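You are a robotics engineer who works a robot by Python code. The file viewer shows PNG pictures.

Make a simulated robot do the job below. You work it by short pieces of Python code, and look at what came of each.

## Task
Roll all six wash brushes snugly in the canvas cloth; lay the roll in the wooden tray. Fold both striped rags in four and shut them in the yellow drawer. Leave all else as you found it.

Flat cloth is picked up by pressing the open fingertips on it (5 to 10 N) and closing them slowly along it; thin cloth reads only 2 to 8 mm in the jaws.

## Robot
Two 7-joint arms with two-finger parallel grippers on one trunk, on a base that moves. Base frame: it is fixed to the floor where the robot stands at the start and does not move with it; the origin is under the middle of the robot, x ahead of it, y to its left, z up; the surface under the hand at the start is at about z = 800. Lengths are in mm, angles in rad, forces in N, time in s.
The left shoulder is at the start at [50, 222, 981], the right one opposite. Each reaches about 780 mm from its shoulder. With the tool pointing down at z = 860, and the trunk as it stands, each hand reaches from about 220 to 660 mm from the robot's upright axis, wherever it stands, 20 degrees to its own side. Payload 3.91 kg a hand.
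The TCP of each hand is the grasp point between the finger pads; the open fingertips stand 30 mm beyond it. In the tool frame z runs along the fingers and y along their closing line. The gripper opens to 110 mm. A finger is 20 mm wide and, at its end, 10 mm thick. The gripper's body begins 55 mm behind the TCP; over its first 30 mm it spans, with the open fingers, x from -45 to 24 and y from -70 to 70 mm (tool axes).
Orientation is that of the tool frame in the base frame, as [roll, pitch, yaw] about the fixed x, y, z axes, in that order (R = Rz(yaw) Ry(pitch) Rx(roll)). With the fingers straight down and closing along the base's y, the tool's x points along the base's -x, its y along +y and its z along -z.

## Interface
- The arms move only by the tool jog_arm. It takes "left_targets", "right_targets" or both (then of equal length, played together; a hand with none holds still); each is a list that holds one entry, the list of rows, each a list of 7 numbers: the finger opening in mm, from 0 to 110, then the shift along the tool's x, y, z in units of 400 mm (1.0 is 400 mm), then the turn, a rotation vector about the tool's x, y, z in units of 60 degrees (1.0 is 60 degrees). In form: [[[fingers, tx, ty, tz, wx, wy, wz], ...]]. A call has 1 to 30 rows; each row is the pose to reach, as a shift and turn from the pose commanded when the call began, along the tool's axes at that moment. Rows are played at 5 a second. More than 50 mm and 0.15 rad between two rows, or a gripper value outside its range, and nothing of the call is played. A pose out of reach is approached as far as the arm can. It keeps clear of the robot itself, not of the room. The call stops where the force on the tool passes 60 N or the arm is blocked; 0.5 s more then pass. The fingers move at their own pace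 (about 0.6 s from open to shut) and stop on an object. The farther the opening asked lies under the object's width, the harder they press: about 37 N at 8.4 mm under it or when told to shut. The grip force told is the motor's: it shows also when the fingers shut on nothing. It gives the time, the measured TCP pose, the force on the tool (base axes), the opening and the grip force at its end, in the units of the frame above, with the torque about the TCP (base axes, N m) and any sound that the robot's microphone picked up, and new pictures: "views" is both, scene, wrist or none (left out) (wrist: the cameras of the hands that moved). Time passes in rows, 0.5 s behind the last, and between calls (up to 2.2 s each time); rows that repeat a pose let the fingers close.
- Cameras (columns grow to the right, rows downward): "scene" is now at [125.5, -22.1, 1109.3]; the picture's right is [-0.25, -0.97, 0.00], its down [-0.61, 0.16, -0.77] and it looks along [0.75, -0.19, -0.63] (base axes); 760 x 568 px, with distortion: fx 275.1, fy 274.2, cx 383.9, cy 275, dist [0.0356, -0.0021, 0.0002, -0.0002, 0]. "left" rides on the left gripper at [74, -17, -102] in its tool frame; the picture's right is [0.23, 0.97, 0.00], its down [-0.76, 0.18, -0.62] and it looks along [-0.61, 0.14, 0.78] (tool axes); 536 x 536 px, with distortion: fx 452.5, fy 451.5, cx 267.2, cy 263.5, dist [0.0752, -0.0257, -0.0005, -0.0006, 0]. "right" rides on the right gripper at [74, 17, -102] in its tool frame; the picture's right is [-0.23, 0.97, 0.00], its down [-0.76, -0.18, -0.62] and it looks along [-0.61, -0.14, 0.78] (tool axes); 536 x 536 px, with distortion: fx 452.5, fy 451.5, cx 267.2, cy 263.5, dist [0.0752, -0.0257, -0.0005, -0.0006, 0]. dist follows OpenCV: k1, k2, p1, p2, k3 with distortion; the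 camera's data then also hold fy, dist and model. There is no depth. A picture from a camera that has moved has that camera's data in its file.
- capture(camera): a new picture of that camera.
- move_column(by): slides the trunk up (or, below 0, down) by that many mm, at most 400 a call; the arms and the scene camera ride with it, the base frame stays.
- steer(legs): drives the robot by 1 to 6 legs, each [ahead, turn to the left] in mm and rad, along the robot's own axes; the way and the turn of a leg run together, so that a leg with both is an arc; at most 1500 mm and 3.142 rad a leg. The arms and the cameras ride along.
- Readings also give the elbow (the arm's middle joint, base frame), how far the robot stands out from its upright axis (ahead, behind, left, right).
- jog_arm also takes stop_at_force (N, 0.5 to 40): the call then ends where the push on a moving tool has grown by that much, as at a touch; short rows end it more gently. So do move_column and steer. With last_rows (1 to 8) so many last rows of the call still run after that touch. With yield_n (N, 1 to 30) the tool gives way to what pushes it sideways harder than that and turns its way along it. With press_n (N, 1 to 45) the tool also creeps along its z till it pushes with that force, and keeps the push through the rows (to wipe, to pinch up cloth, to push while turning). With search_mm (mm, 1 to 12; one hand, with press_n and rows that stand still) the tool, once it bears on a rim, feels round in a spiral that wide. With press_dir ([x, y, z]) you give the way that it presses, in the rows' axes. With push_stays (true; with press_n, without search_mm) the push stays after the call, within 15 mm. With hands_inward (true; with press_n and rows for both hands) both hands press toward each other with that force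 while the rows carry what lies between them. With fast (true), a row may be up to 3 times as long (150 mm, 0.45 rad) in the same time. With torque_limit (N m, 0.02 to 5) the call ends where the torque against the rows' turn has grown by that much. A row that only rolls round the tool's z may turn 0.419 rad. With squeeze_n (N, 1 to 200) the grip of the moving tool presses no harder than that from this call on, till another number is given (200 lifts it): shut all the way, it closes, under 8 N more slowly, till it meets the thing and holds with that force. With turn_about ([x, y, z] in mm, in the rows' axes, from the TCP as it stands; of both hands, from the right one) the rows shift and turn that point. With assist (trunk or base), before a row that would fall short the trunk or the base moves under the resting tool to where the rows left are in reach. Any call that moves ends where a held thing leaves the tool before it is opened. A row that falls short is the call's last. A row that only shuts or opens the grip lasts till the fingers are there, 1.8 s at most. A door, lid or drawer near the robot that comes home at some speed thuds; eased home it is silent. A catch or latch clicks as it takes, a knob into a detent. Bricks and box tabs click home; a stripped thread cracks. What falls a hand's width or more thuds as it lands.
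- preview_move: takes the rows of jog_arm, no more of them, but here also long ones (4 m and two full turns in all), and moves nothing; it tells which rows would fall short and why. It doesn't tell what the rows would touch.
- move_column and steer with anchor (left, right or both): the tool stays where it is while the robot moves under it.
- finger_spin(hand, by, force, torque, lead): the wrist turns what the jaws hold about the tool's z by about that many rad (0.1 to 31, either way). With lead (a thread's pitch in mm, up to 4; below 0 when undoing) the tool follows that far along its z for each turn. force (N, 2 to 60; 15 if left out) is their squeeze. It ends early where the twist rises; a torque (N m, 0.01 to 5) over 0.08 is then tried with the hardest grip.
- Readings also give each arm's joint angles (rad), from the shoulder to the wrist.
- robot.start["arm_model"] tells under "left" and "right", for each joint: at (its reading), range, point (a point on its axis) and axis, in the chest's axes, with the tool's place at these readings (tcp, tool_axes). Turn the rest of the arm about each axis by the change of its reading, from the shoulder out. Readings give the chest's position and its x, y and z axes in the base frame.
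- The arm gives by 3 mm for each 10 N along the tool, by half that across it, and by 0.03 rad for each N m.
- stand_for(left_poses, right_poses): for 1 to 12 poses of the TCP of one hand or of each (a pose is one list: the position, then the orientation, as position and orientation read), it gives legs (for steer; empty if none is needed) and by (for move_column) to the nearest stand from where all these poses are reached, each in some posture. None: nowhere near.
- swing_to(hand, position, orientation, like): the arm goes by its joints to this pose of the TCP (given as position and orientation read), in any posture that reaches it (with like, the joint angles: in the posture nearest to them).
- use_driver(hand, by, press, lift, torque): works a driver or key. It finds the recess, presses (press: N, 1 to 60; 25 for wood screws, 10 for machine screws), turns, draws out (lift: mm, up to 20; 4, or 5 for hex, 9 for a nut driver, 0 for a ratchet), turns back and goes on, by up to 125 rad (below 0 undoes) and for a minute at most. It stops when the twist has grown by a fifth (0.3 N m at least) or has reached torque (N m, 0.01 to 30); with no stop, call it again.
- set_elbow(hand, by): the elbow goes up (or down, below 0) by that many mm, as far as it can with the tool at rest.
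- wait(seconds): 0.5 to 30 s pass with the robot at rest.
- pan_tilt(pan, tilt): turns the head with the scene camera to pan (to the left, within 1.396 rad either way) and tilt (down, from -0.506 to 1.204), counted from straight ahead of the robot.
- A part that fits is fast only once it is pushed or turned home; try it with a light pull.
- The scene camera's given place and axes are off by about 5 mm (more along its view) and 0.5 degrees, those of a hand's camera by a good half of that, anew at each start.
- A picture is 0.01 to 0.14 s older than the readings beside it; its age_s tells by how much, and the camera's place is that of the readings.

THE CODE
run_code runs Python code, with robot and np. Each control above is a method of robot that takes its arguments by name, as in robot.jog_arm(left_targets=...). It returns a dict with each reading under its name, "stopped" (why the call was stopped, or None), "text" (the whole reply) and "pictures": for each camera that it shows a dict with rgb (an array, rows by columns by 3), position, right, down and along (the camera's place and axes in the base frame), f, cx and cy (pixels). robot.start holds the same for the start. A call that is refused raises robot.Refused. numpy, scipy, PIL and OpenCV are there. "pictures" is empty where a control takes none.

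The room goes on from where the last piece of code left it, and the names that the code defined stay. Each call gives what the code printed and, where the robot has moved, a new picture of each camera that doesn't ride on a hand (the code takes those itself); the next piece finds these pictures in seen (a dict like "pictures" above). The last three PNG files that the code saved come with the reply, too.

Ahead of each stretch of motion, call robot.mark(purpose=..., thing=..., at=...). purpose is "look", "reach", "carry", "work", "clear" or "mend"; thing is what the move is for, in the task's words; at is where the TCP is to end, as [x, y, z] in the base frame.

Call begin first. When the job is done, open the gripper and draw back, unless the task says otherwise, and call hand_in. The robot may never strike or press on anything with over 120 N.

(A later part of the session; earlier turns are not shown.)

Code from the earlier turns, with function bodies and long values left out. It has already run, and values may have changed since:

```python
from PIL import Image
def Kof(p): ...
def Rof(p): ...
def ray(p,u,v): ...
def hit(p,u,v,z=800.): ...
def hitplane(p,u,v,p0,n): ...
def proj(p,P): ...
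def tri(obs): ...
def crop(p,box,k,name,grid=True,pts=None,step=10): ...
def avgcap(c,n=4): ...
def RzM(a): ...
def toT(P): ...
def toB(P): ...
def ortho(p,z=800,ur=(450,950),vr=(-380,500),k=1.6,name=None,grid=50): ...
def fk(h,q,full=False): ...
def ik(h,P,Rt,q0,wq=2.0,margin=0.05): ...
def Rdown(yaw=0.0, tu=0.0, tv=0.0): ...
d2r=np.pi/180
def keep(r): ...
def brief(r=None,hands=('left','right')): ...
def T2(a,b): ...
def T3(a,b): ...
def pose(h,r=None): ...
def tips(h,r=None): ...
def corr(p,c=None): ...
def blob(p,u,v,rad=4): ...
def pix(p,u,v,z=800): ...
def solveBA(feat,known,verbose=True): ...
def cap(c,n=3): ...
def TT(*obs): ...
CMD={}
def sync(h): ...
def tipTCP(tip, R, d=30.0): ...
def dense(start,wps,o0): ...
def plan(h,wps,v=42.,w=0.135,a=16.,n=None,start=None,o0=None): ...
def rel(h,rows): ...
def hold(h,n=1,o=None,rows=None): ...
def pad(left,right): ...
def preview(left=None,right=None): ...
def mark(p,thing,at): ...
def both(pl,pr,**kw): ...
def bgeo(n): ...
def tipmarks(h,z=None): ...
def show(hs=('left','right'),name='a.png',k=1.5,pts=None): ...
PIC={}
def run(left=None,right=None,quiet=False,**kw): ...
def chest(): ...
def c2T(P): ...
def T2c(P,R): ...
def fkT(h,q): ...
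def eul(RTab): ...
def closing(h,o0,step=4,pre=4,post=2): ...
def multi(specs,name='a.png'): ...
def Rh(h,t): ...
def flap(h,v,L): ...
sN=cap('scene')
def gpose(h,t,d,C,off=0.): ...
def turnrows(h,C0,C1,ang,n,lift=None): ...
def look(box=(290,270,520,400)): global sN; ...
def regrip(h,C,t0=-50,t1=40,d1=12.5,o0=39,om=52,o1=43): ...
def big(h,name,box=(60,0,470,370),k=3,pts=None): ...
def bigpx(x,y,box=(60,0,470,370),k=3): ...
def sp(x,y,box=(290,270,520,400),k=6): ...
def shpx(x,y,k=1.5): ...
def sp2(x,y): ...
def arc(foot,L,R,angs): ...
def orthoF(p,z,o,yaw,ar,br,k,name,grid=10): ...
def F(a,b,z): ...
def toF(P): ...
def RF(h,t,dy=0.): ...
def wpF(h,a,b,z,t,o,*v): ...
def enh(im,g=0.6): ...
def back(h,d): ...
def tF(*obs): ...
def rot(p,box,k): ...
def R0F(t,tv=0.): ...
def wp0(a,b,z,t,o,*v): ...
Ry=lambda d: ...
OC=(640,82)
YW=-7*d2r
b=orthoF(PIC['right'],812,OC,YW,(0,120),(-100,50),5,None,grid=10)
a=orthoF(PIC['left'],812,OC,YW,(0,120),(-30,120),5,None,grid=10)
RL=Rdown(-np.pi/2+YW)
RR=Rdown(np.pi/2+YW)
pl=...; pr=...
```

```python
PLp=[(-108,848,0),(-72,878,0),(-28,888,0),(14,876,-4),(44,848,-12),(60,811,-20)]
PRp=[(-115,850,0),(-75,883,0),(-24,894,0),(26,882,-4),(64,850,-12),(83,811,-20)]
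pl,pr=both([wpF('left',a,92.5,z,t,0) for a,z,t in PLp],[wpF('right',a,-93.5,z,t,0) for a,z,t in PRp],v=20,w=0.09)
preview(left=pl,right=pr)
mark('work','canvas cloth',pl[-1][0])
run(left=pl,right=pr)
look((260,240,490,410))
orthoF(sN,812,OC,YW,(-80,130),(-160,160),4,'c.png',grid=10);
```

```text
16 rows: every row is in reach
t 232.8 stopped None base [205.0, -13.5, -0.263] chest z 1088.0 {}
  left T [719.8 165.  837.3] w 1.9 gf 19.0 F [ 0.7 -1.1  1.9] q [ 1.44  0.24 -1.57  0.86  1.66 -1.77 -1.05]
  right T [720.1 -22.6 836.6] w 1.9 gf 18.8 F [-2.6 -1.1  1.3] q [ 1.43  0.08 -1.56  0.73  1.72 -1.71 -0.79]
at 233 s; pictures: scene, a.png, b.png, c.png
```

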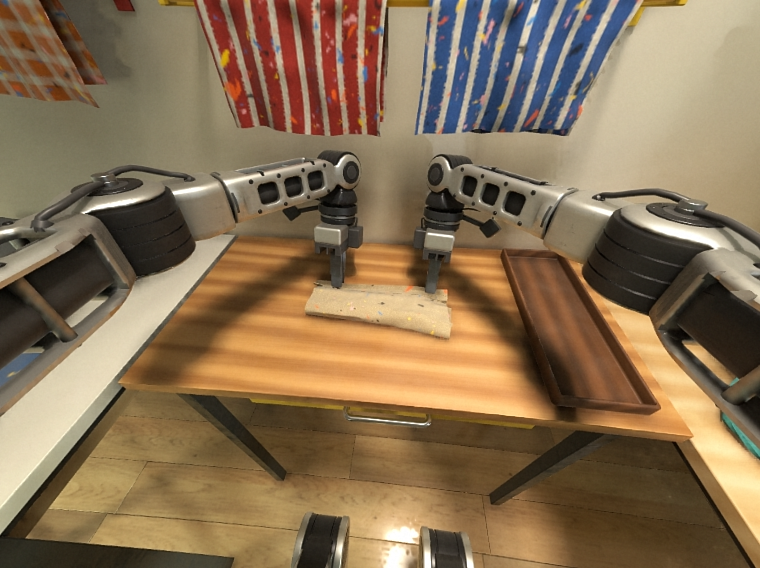

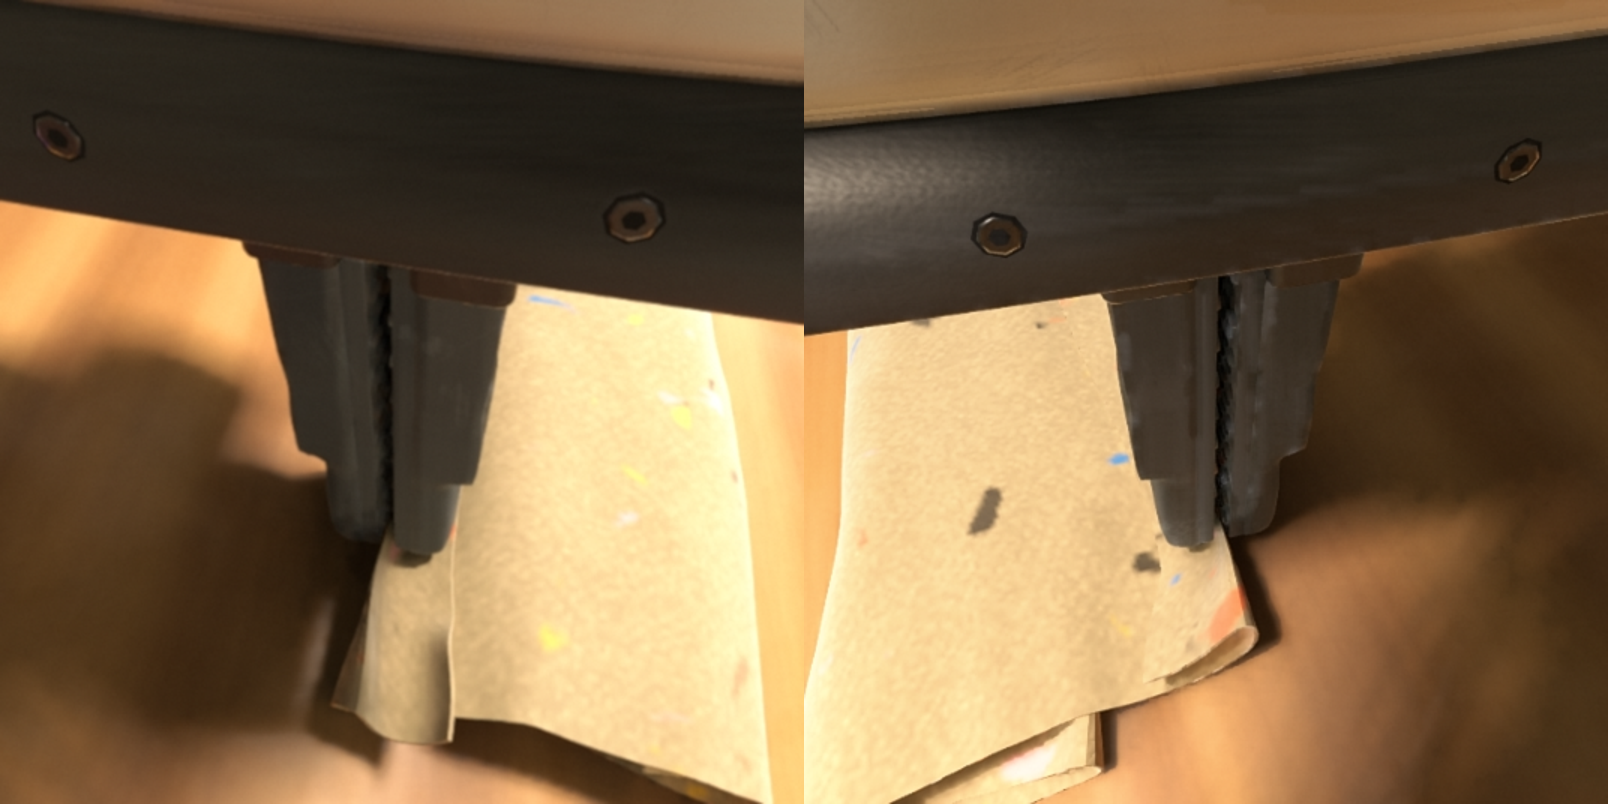

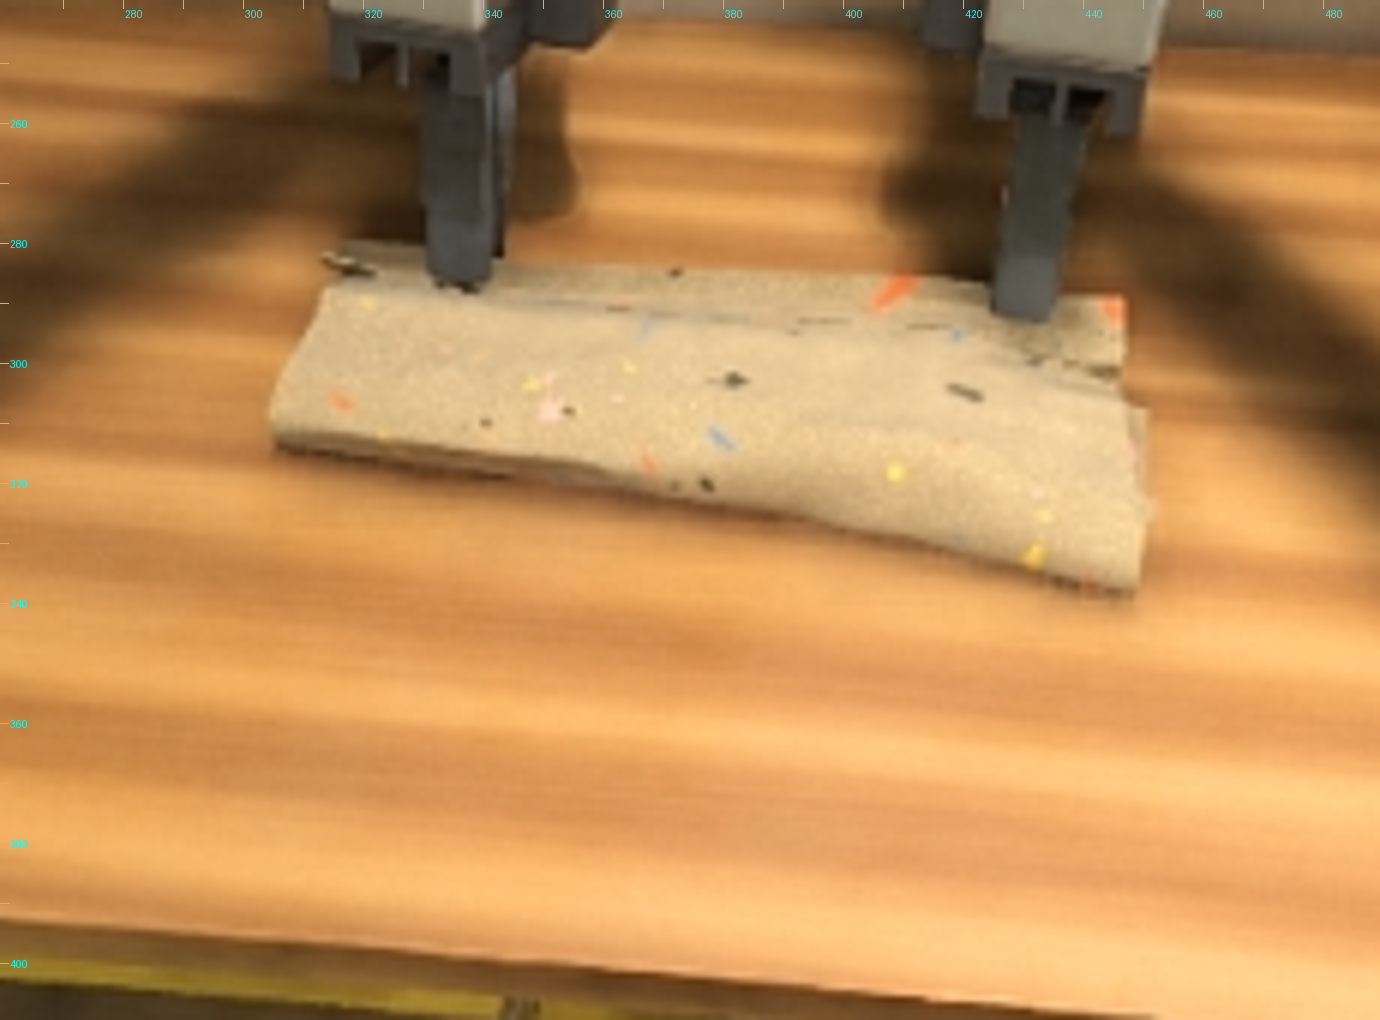

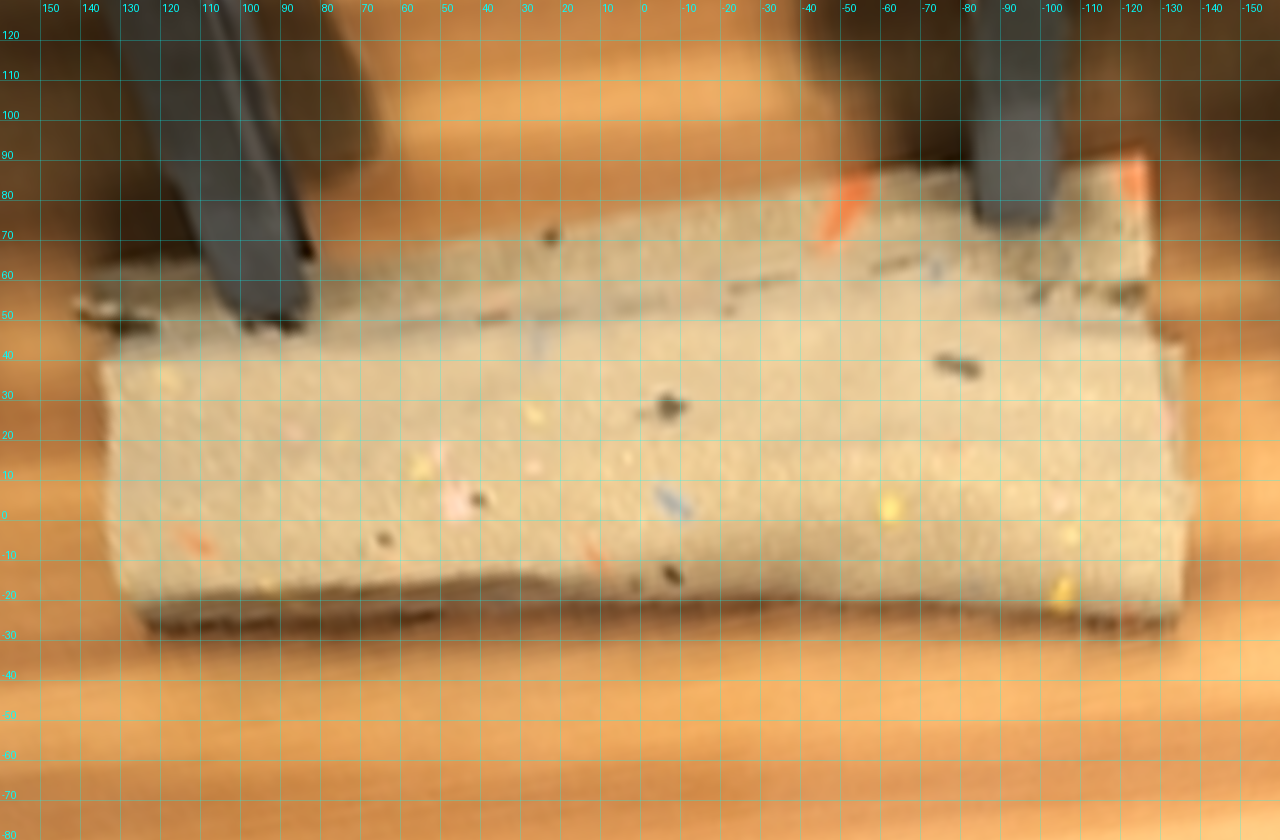

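```python
pl,pr=both([wpF('left',66,92.5,810,-20,0)],[wpF('right',95,-93.5,810,-20,0)],v=5)
run(left=pl,right=pr,quiet=True)
mark('clear','canvas cloth',pl[-1][0])
run(left=hold('left',1,16),right=hold('right',1,16))
look((260,240,490,410))
orthoF(sN,812,OC,YW,(-80,130),(-160,160),4,'c.png',grid=10);
```

```text
t 234.3 stopped None base [205.0, -13.5, -0.263] chest z 1088.0 {}
  left T [726.2 164.6 836.7] w 15.8 gf 0.0 F [-0.3  0.3  1.5] q [ 1.44  0.21 -1.57  0.8   1.65 -1.77 -1.08]
  right T [732.2 -24.5 836.5] w 15.8 gf 0.1 F [-2.6 -0.6  1.1] q [ 1.44  0.02 -1.56  0.58  1.71 -1.73 -0.87]
at 234 s; pictures: scene, a.png, b.png, c.png
```

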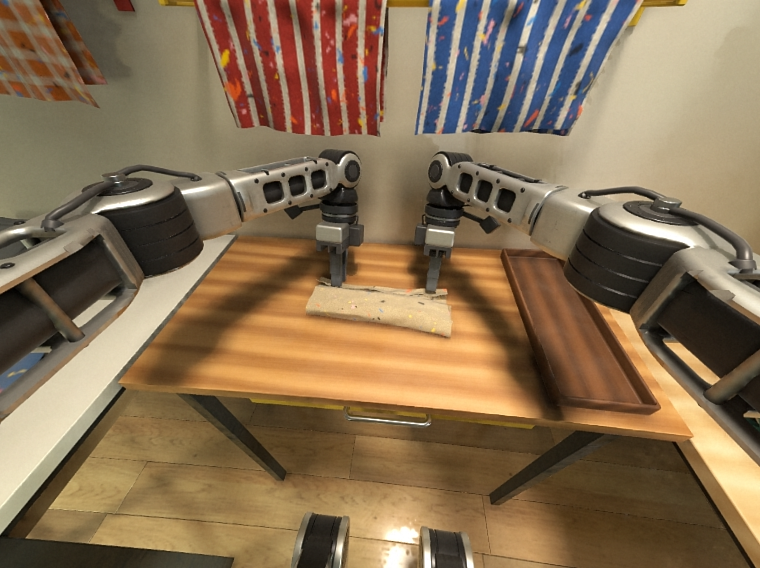

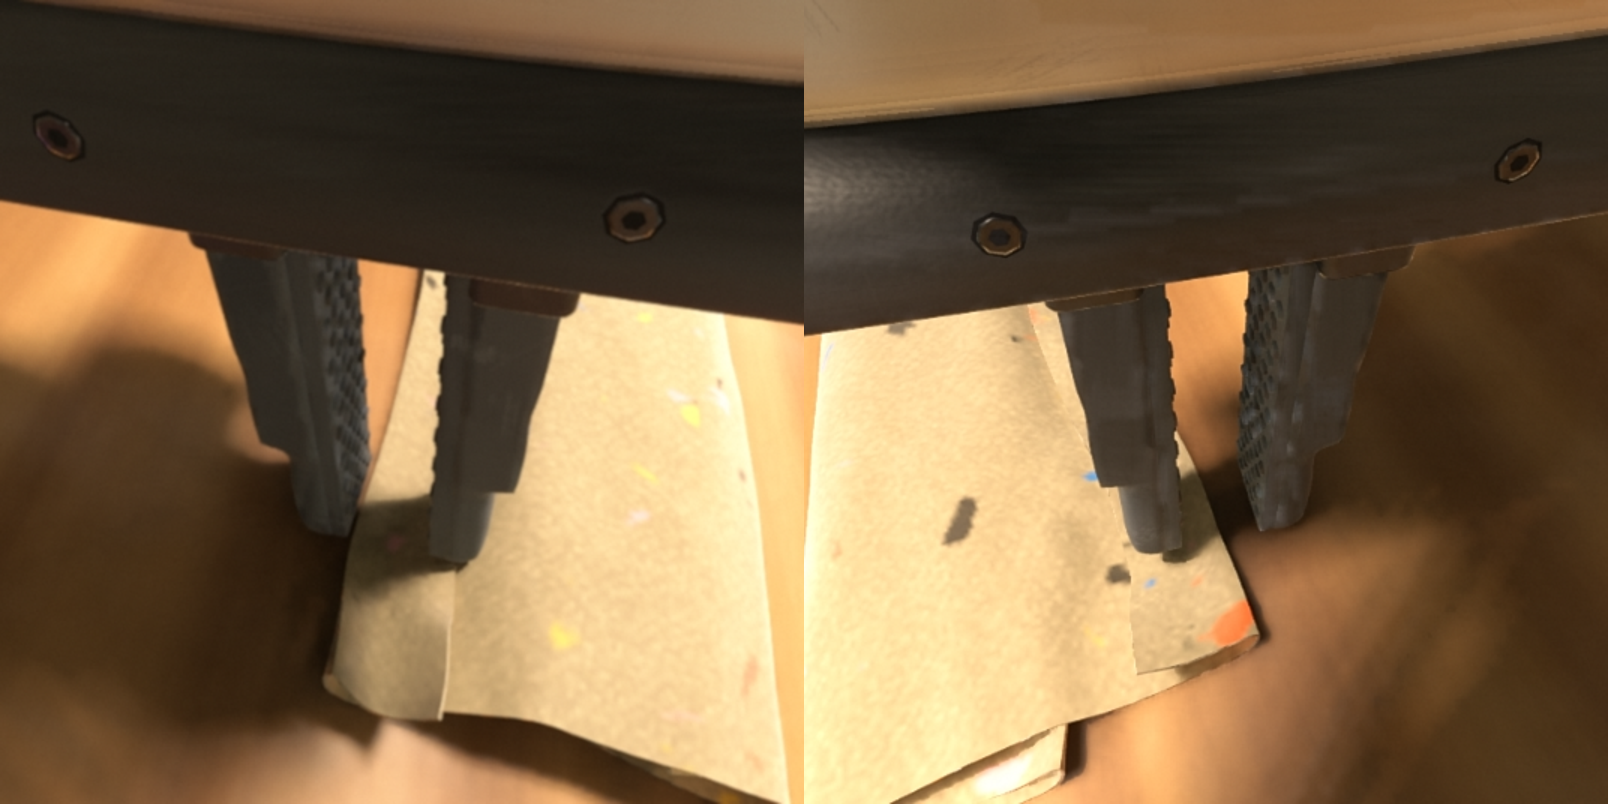

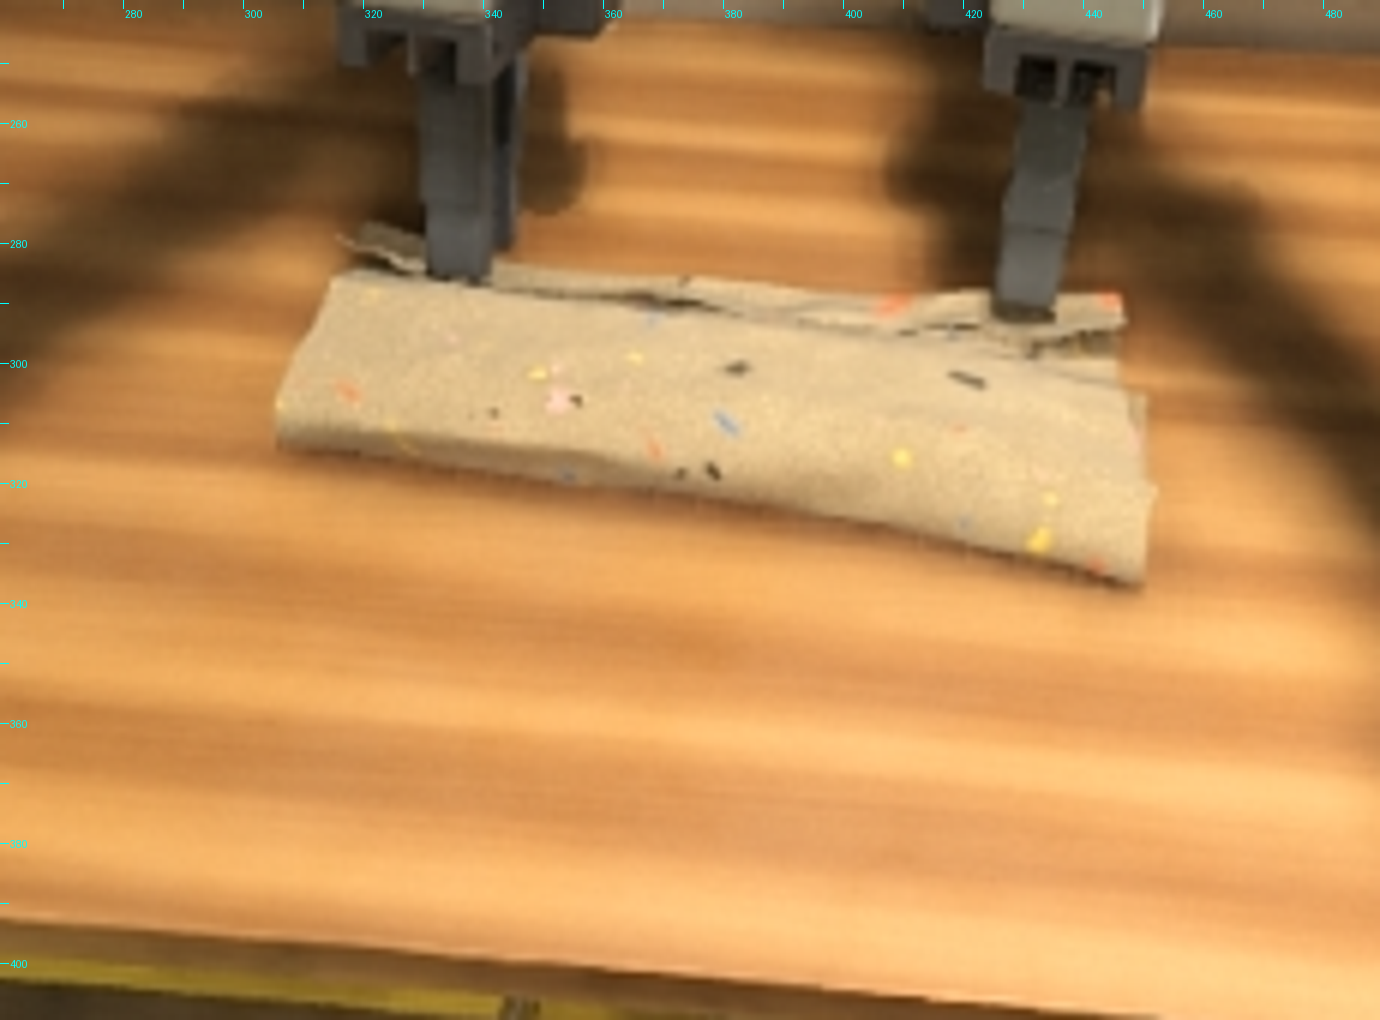

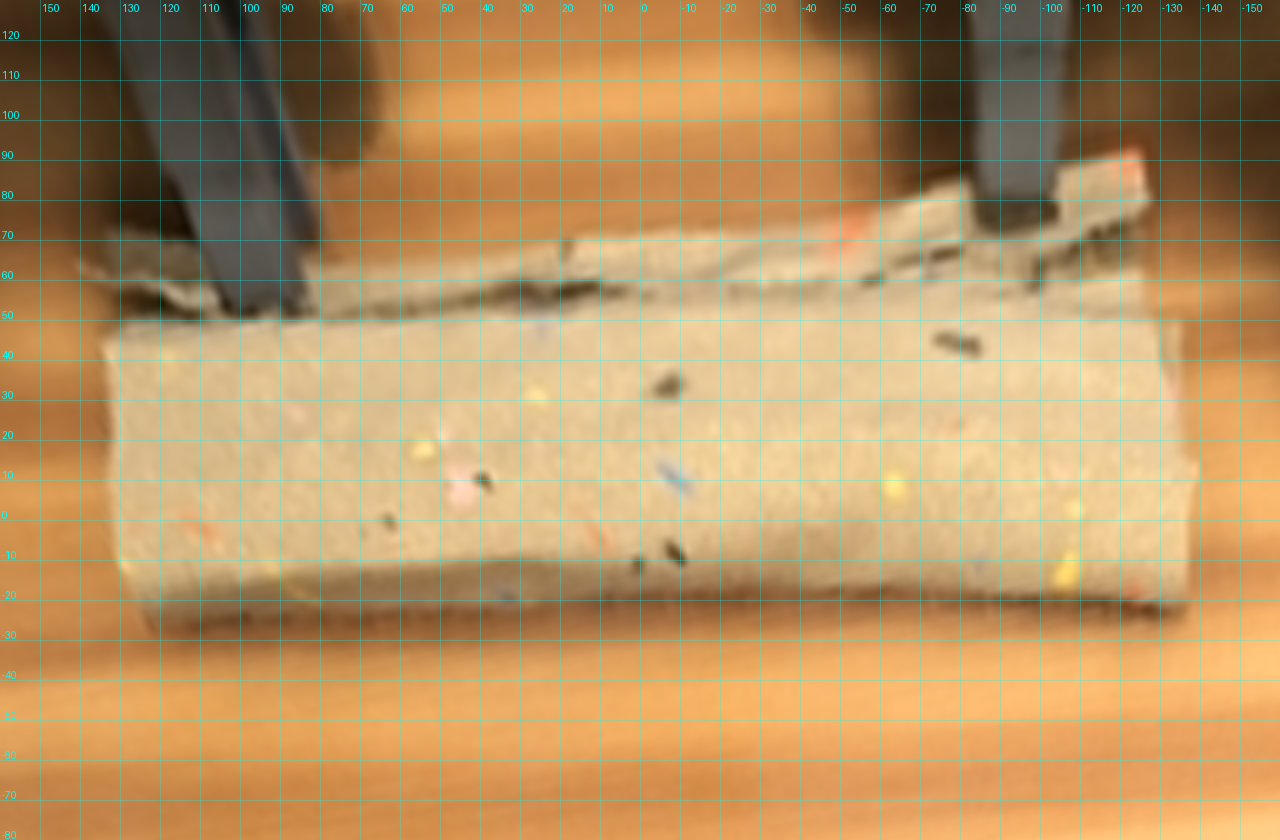

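```python
pl=plan('left',[wpF('left',68,93,826,-8,16,14),wpF('left',50,110,850,0,30),(np.array([600,290,930.]),Rdown(-np.pi/2),40)])
pr=plan('right',[wpF('right',96,-93.5,826,-8,16,14),wpF('right',70,-75,848,0,74),wpF('right',17,-12,846,0,74)])
preview(left=pl,right=pr)
mark('reach','canvas roll',F(17,-12,876))
run(left=pl,right=pr)
look((260,240,490,410))
b=orthoF(PIC['right'],815,OC,YW,(-50,110),(-110,90),5,'c.png',grid=10)
```

```text
13 rows: every row is in reach
t 237.3 stopped None base [205.0, -13.5, -0.263] chest z 1087.9 {}
  left T [598.6 290.2 927.7] w 39.7 gf 0.1 F [ 3.1 -0.6 -0.3] q [ 1.6   1.06 -1.5   2.    1.62 -1.65 -0.63]
  right T [654.9  68.2 873.5] w 74.1 gf 0.2 F [-1.9 -1.5  0.9] q [ 1.56  0.12 -1.63  1.37  1.57 -1.51 -0.19]
at 237 s; pictures: scene, a.png, b.png, c.png
```

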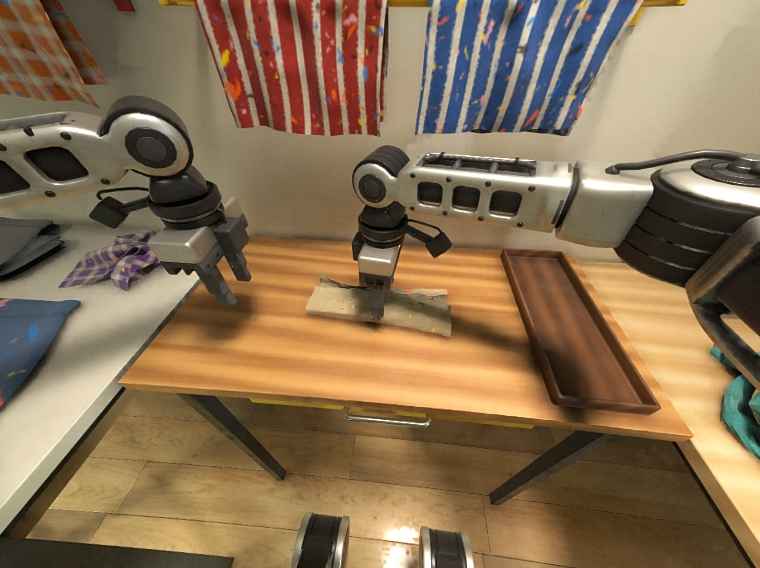

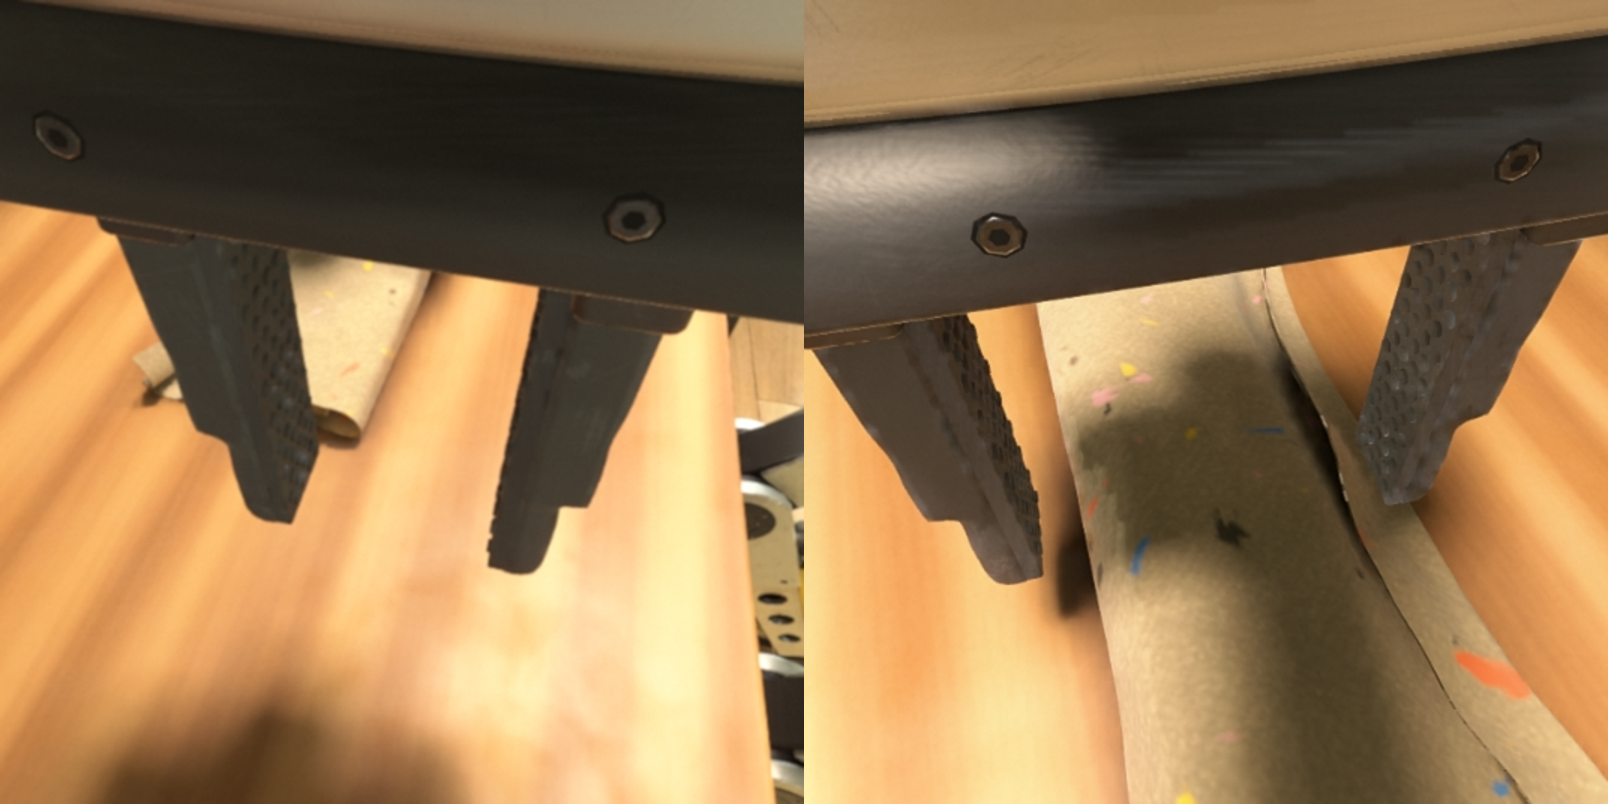

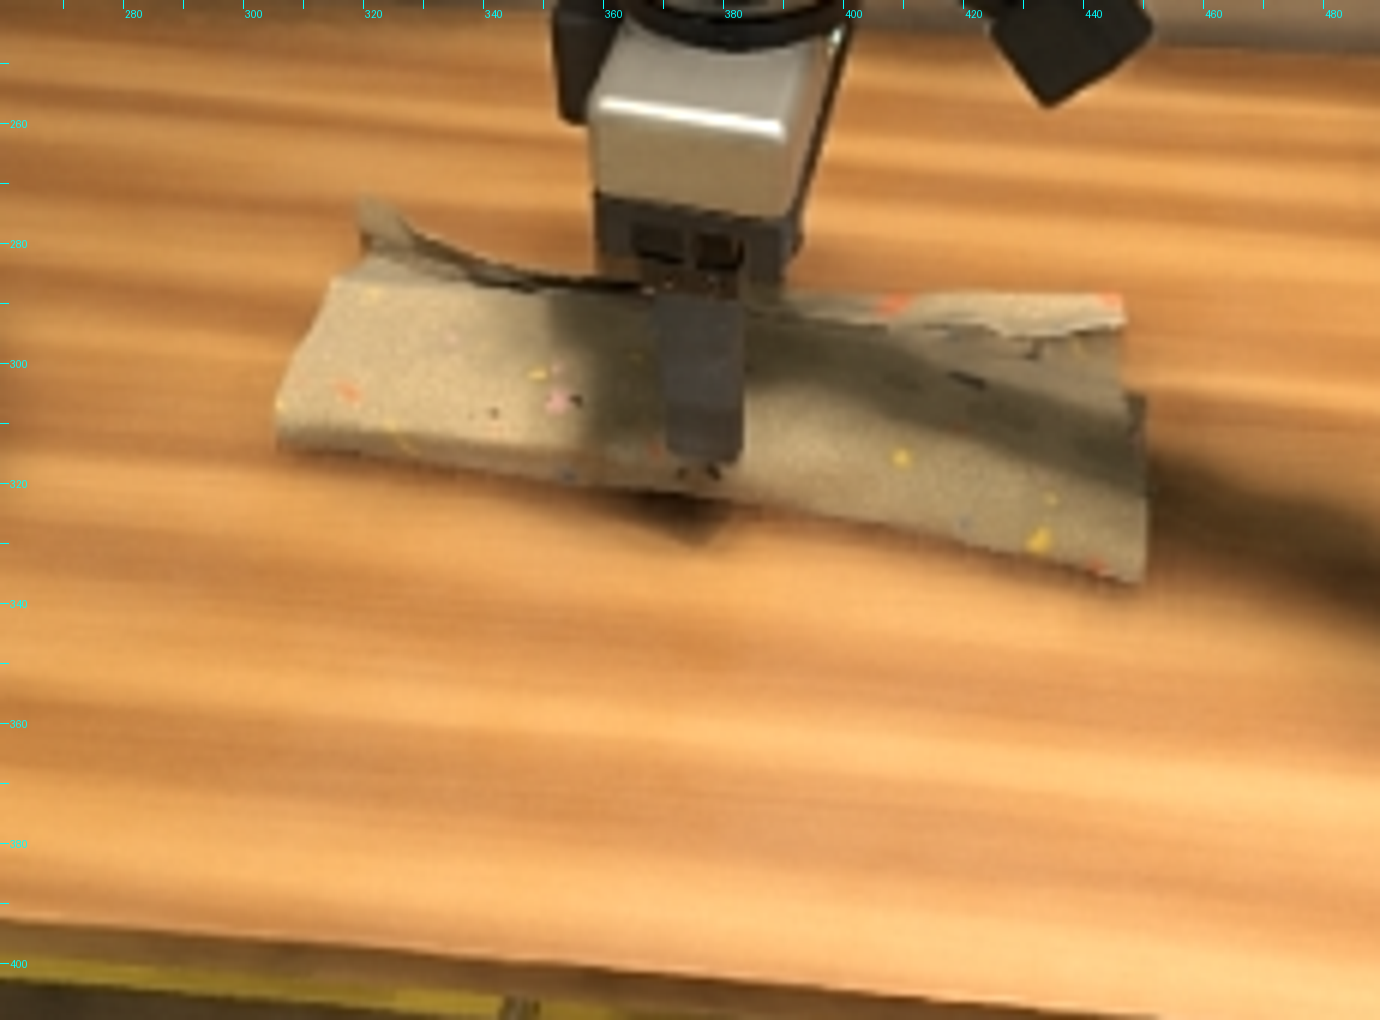

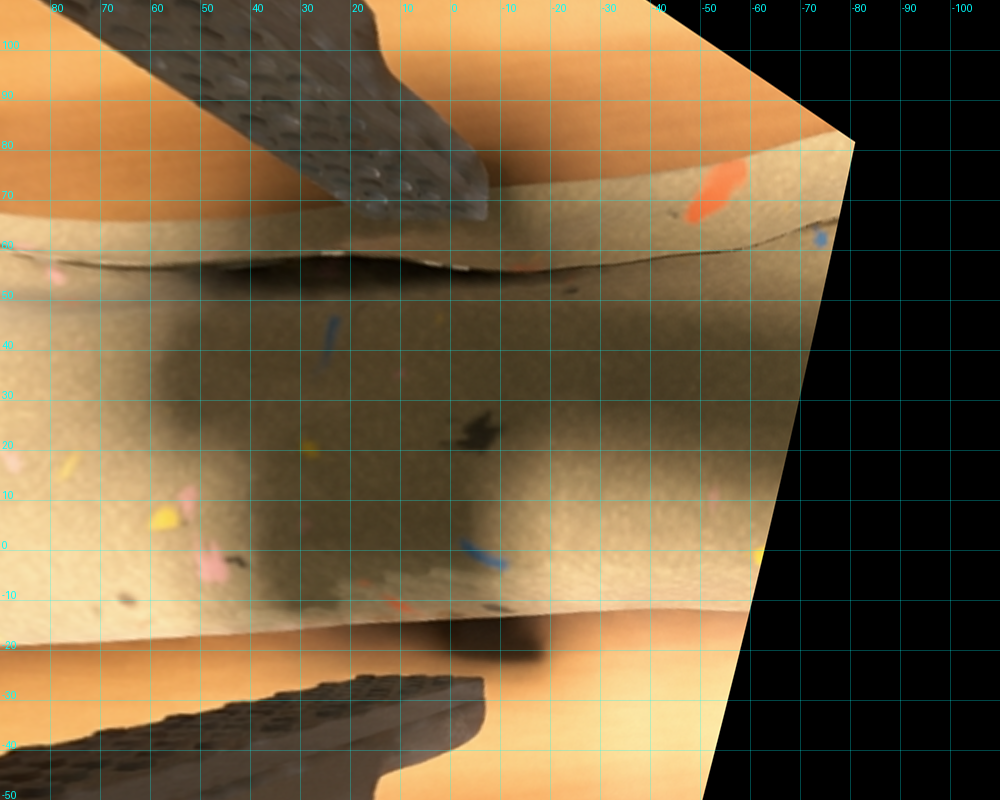

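```python
sTr=sN
a=ortho(sN,830,(490,870),(-340,-160),3,None,10); b=ortho(sN,808,(490,870),(-340,-160),3,None,10)
print(type(a))
sync('right')
RR=Rdown(np.pi/2+YW+1.5*d2r)
pr=plan('right',[(F(13,-10,860),RR,60),(F(13,-10,834),RR,60,8)],v=12)
mark('reach','canvas roll',pr[-1][0])
run(right=pr)
look((260,240,490,410))
Image.fromarray(np.hstack([np.array(a),np.array(b)])).save('c.png')
```

```text
<class 'numpy.ndarray'>
t 238.6 stopped None base [205.0, -13.5, -0.263] chest z 1087.9 {}
  right T [651.9  69.9 834.4] w 60.1 gf 0.0 F [-1.5 -0.3  2.1] q [ 1.49  0.11 -1.67  1.36  1.51 -1.45 -0.22]
at 239 s; pictures: scene, a.png, b.png, c.png
```

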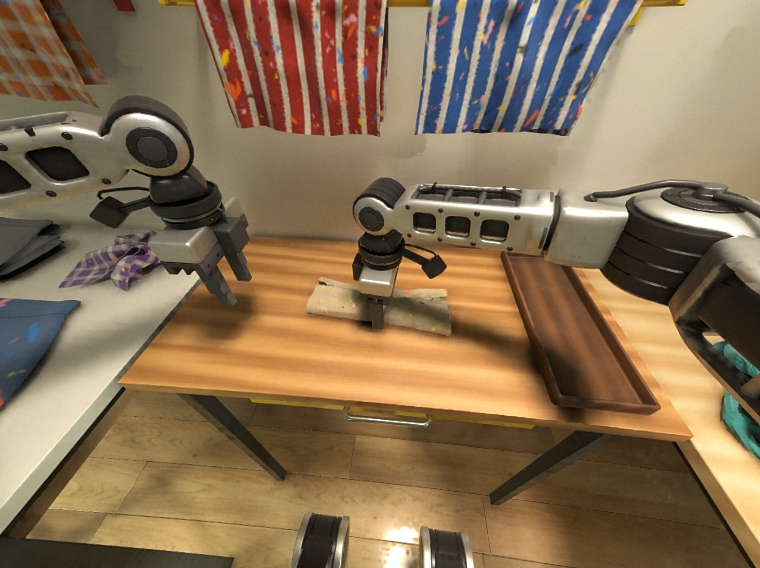

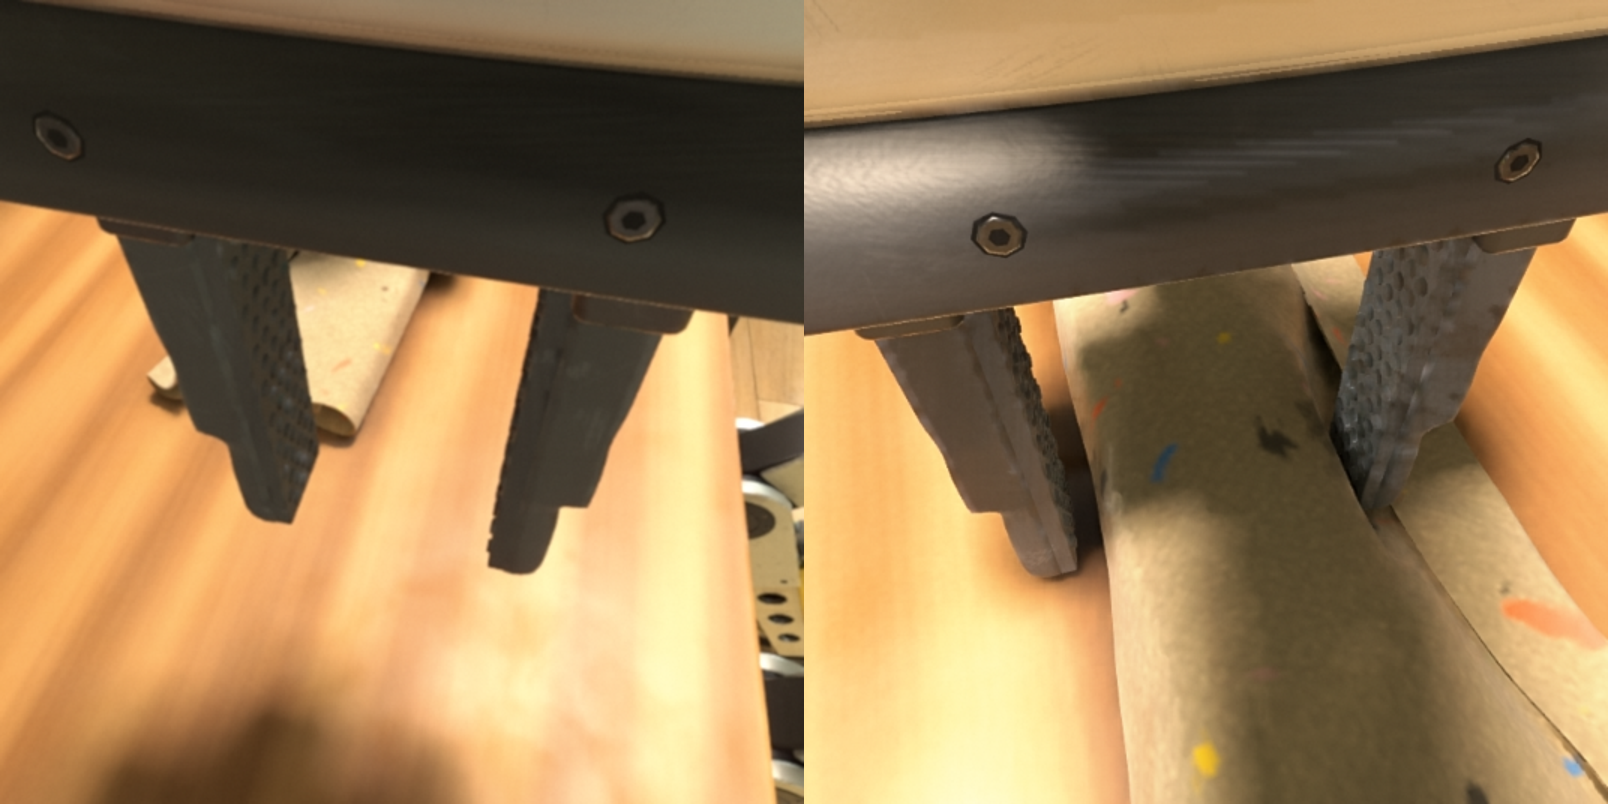

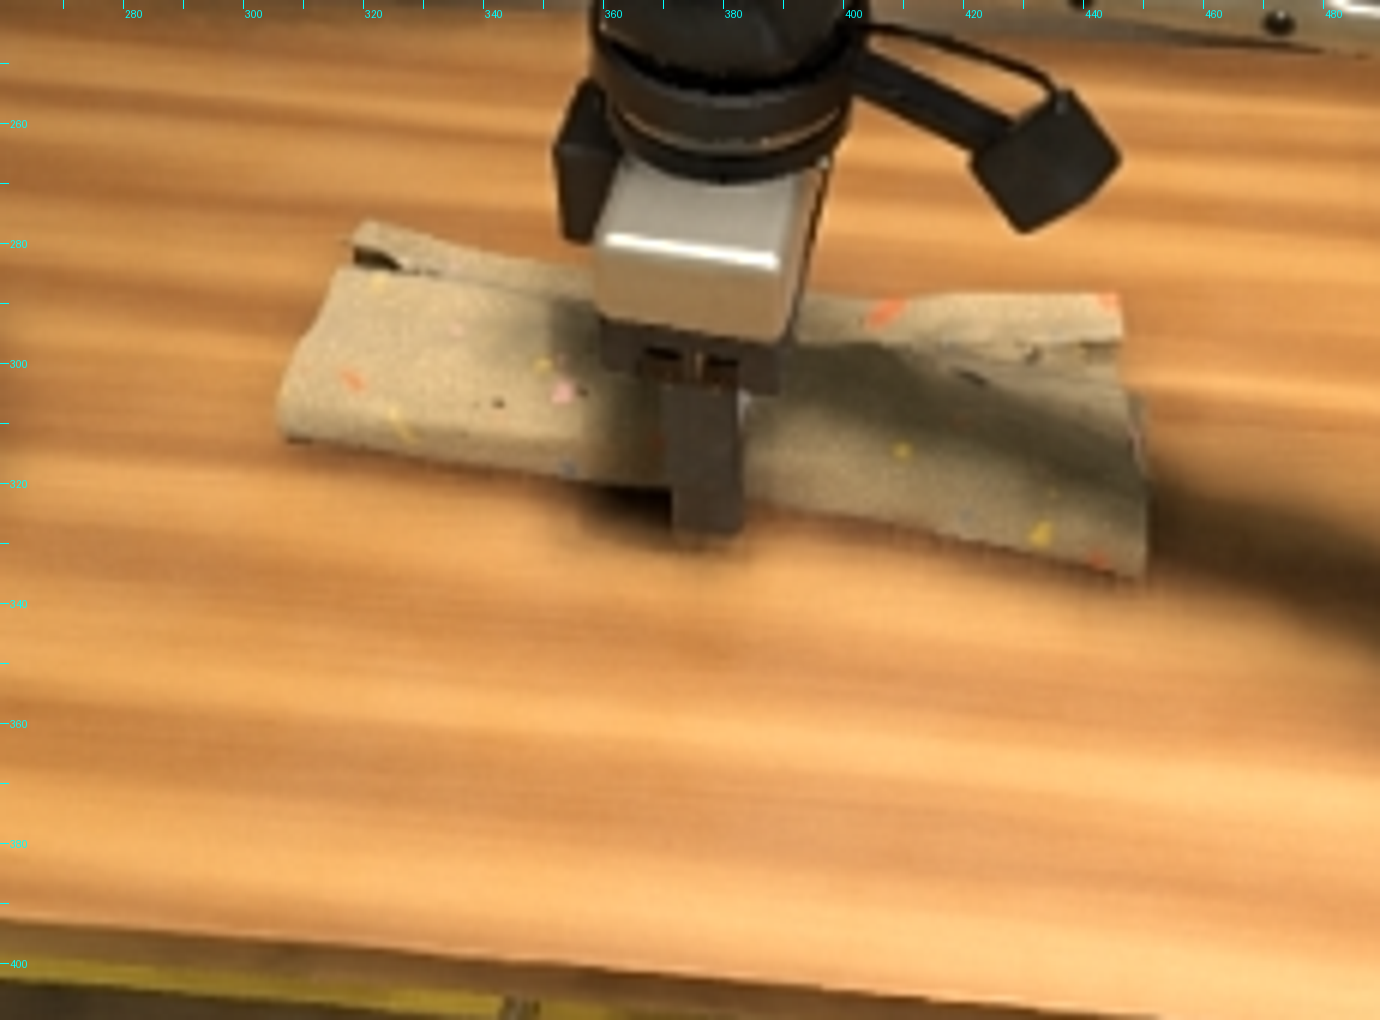

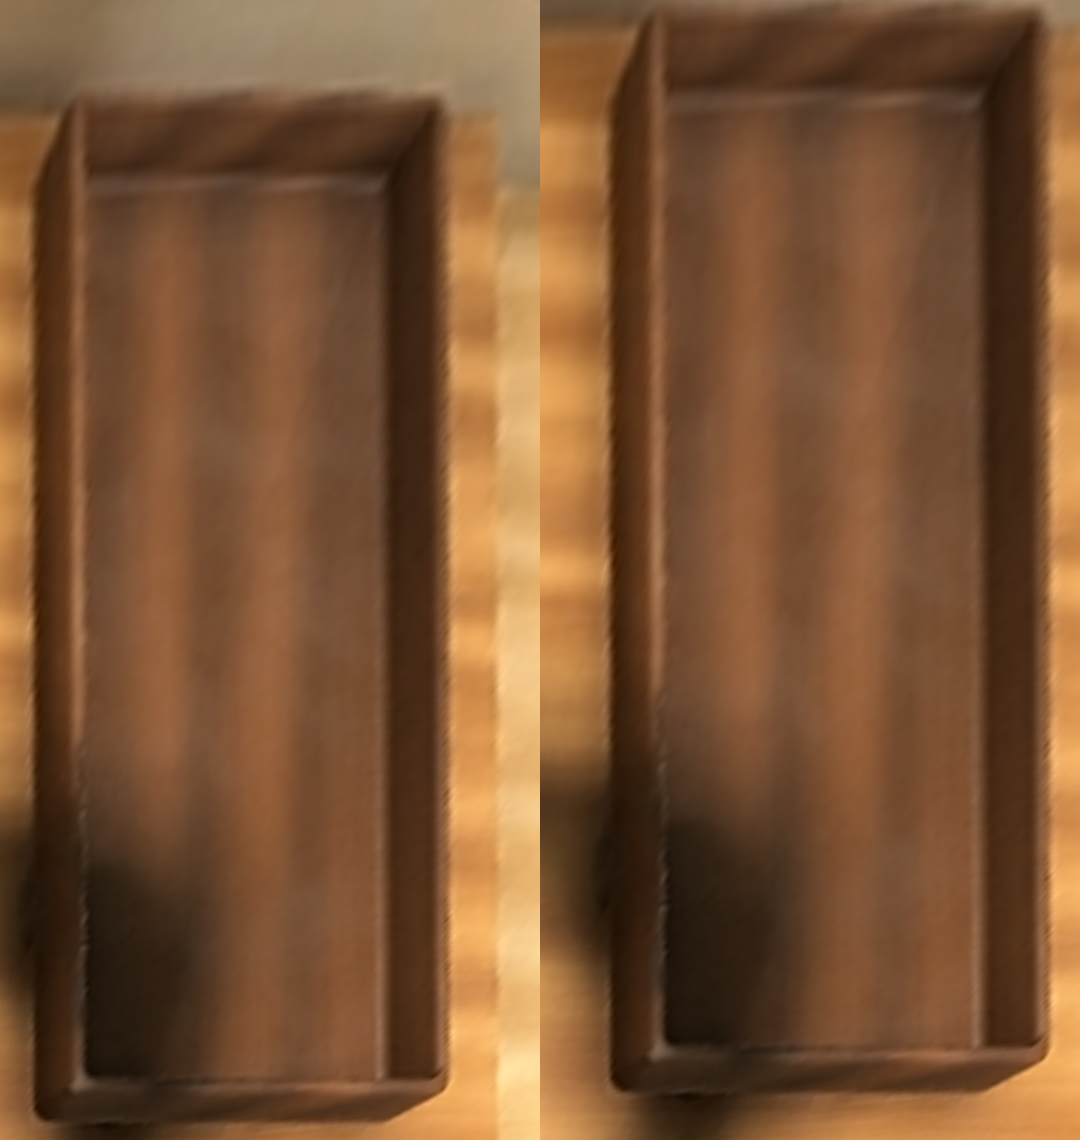

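```python
run(right=hold('right',1,0),squeeze_n=18)
P0=CMD['right'][0].copy()
pr=plan('right',[(P0+[0,0,25],RR,0,12),(P0+[2,-10,66],RR,0,20)])
mark('carry','canvas roll',(681,-255,838))
run(right=pr)
look((260,220,490,390))
```

```text
t 239.9 stopped None base [205.1, -13.6, -0.263] chest z 1087.9 {}
  right T [653.7  69.8 835.3] w 44.3 gf 17.8 F [ 1.1 -0.   3. ] q [ 1.49  0.11 -1.67  1.36  1.5  -1.45 -0.22]
t 241.5 stopped None base [205.1, -13.5, -0.263] chest z 1089.4 {}
  right T [655.7  60.1 899.6] w 44.3 gf 17.9 F [ 5.9 -0.1  0. ] q [ 1.59  0.14 -1.6   1.4   1.59 -1.55 -0.22]
at 243 s; pictures: scene, a.png, b.png
```

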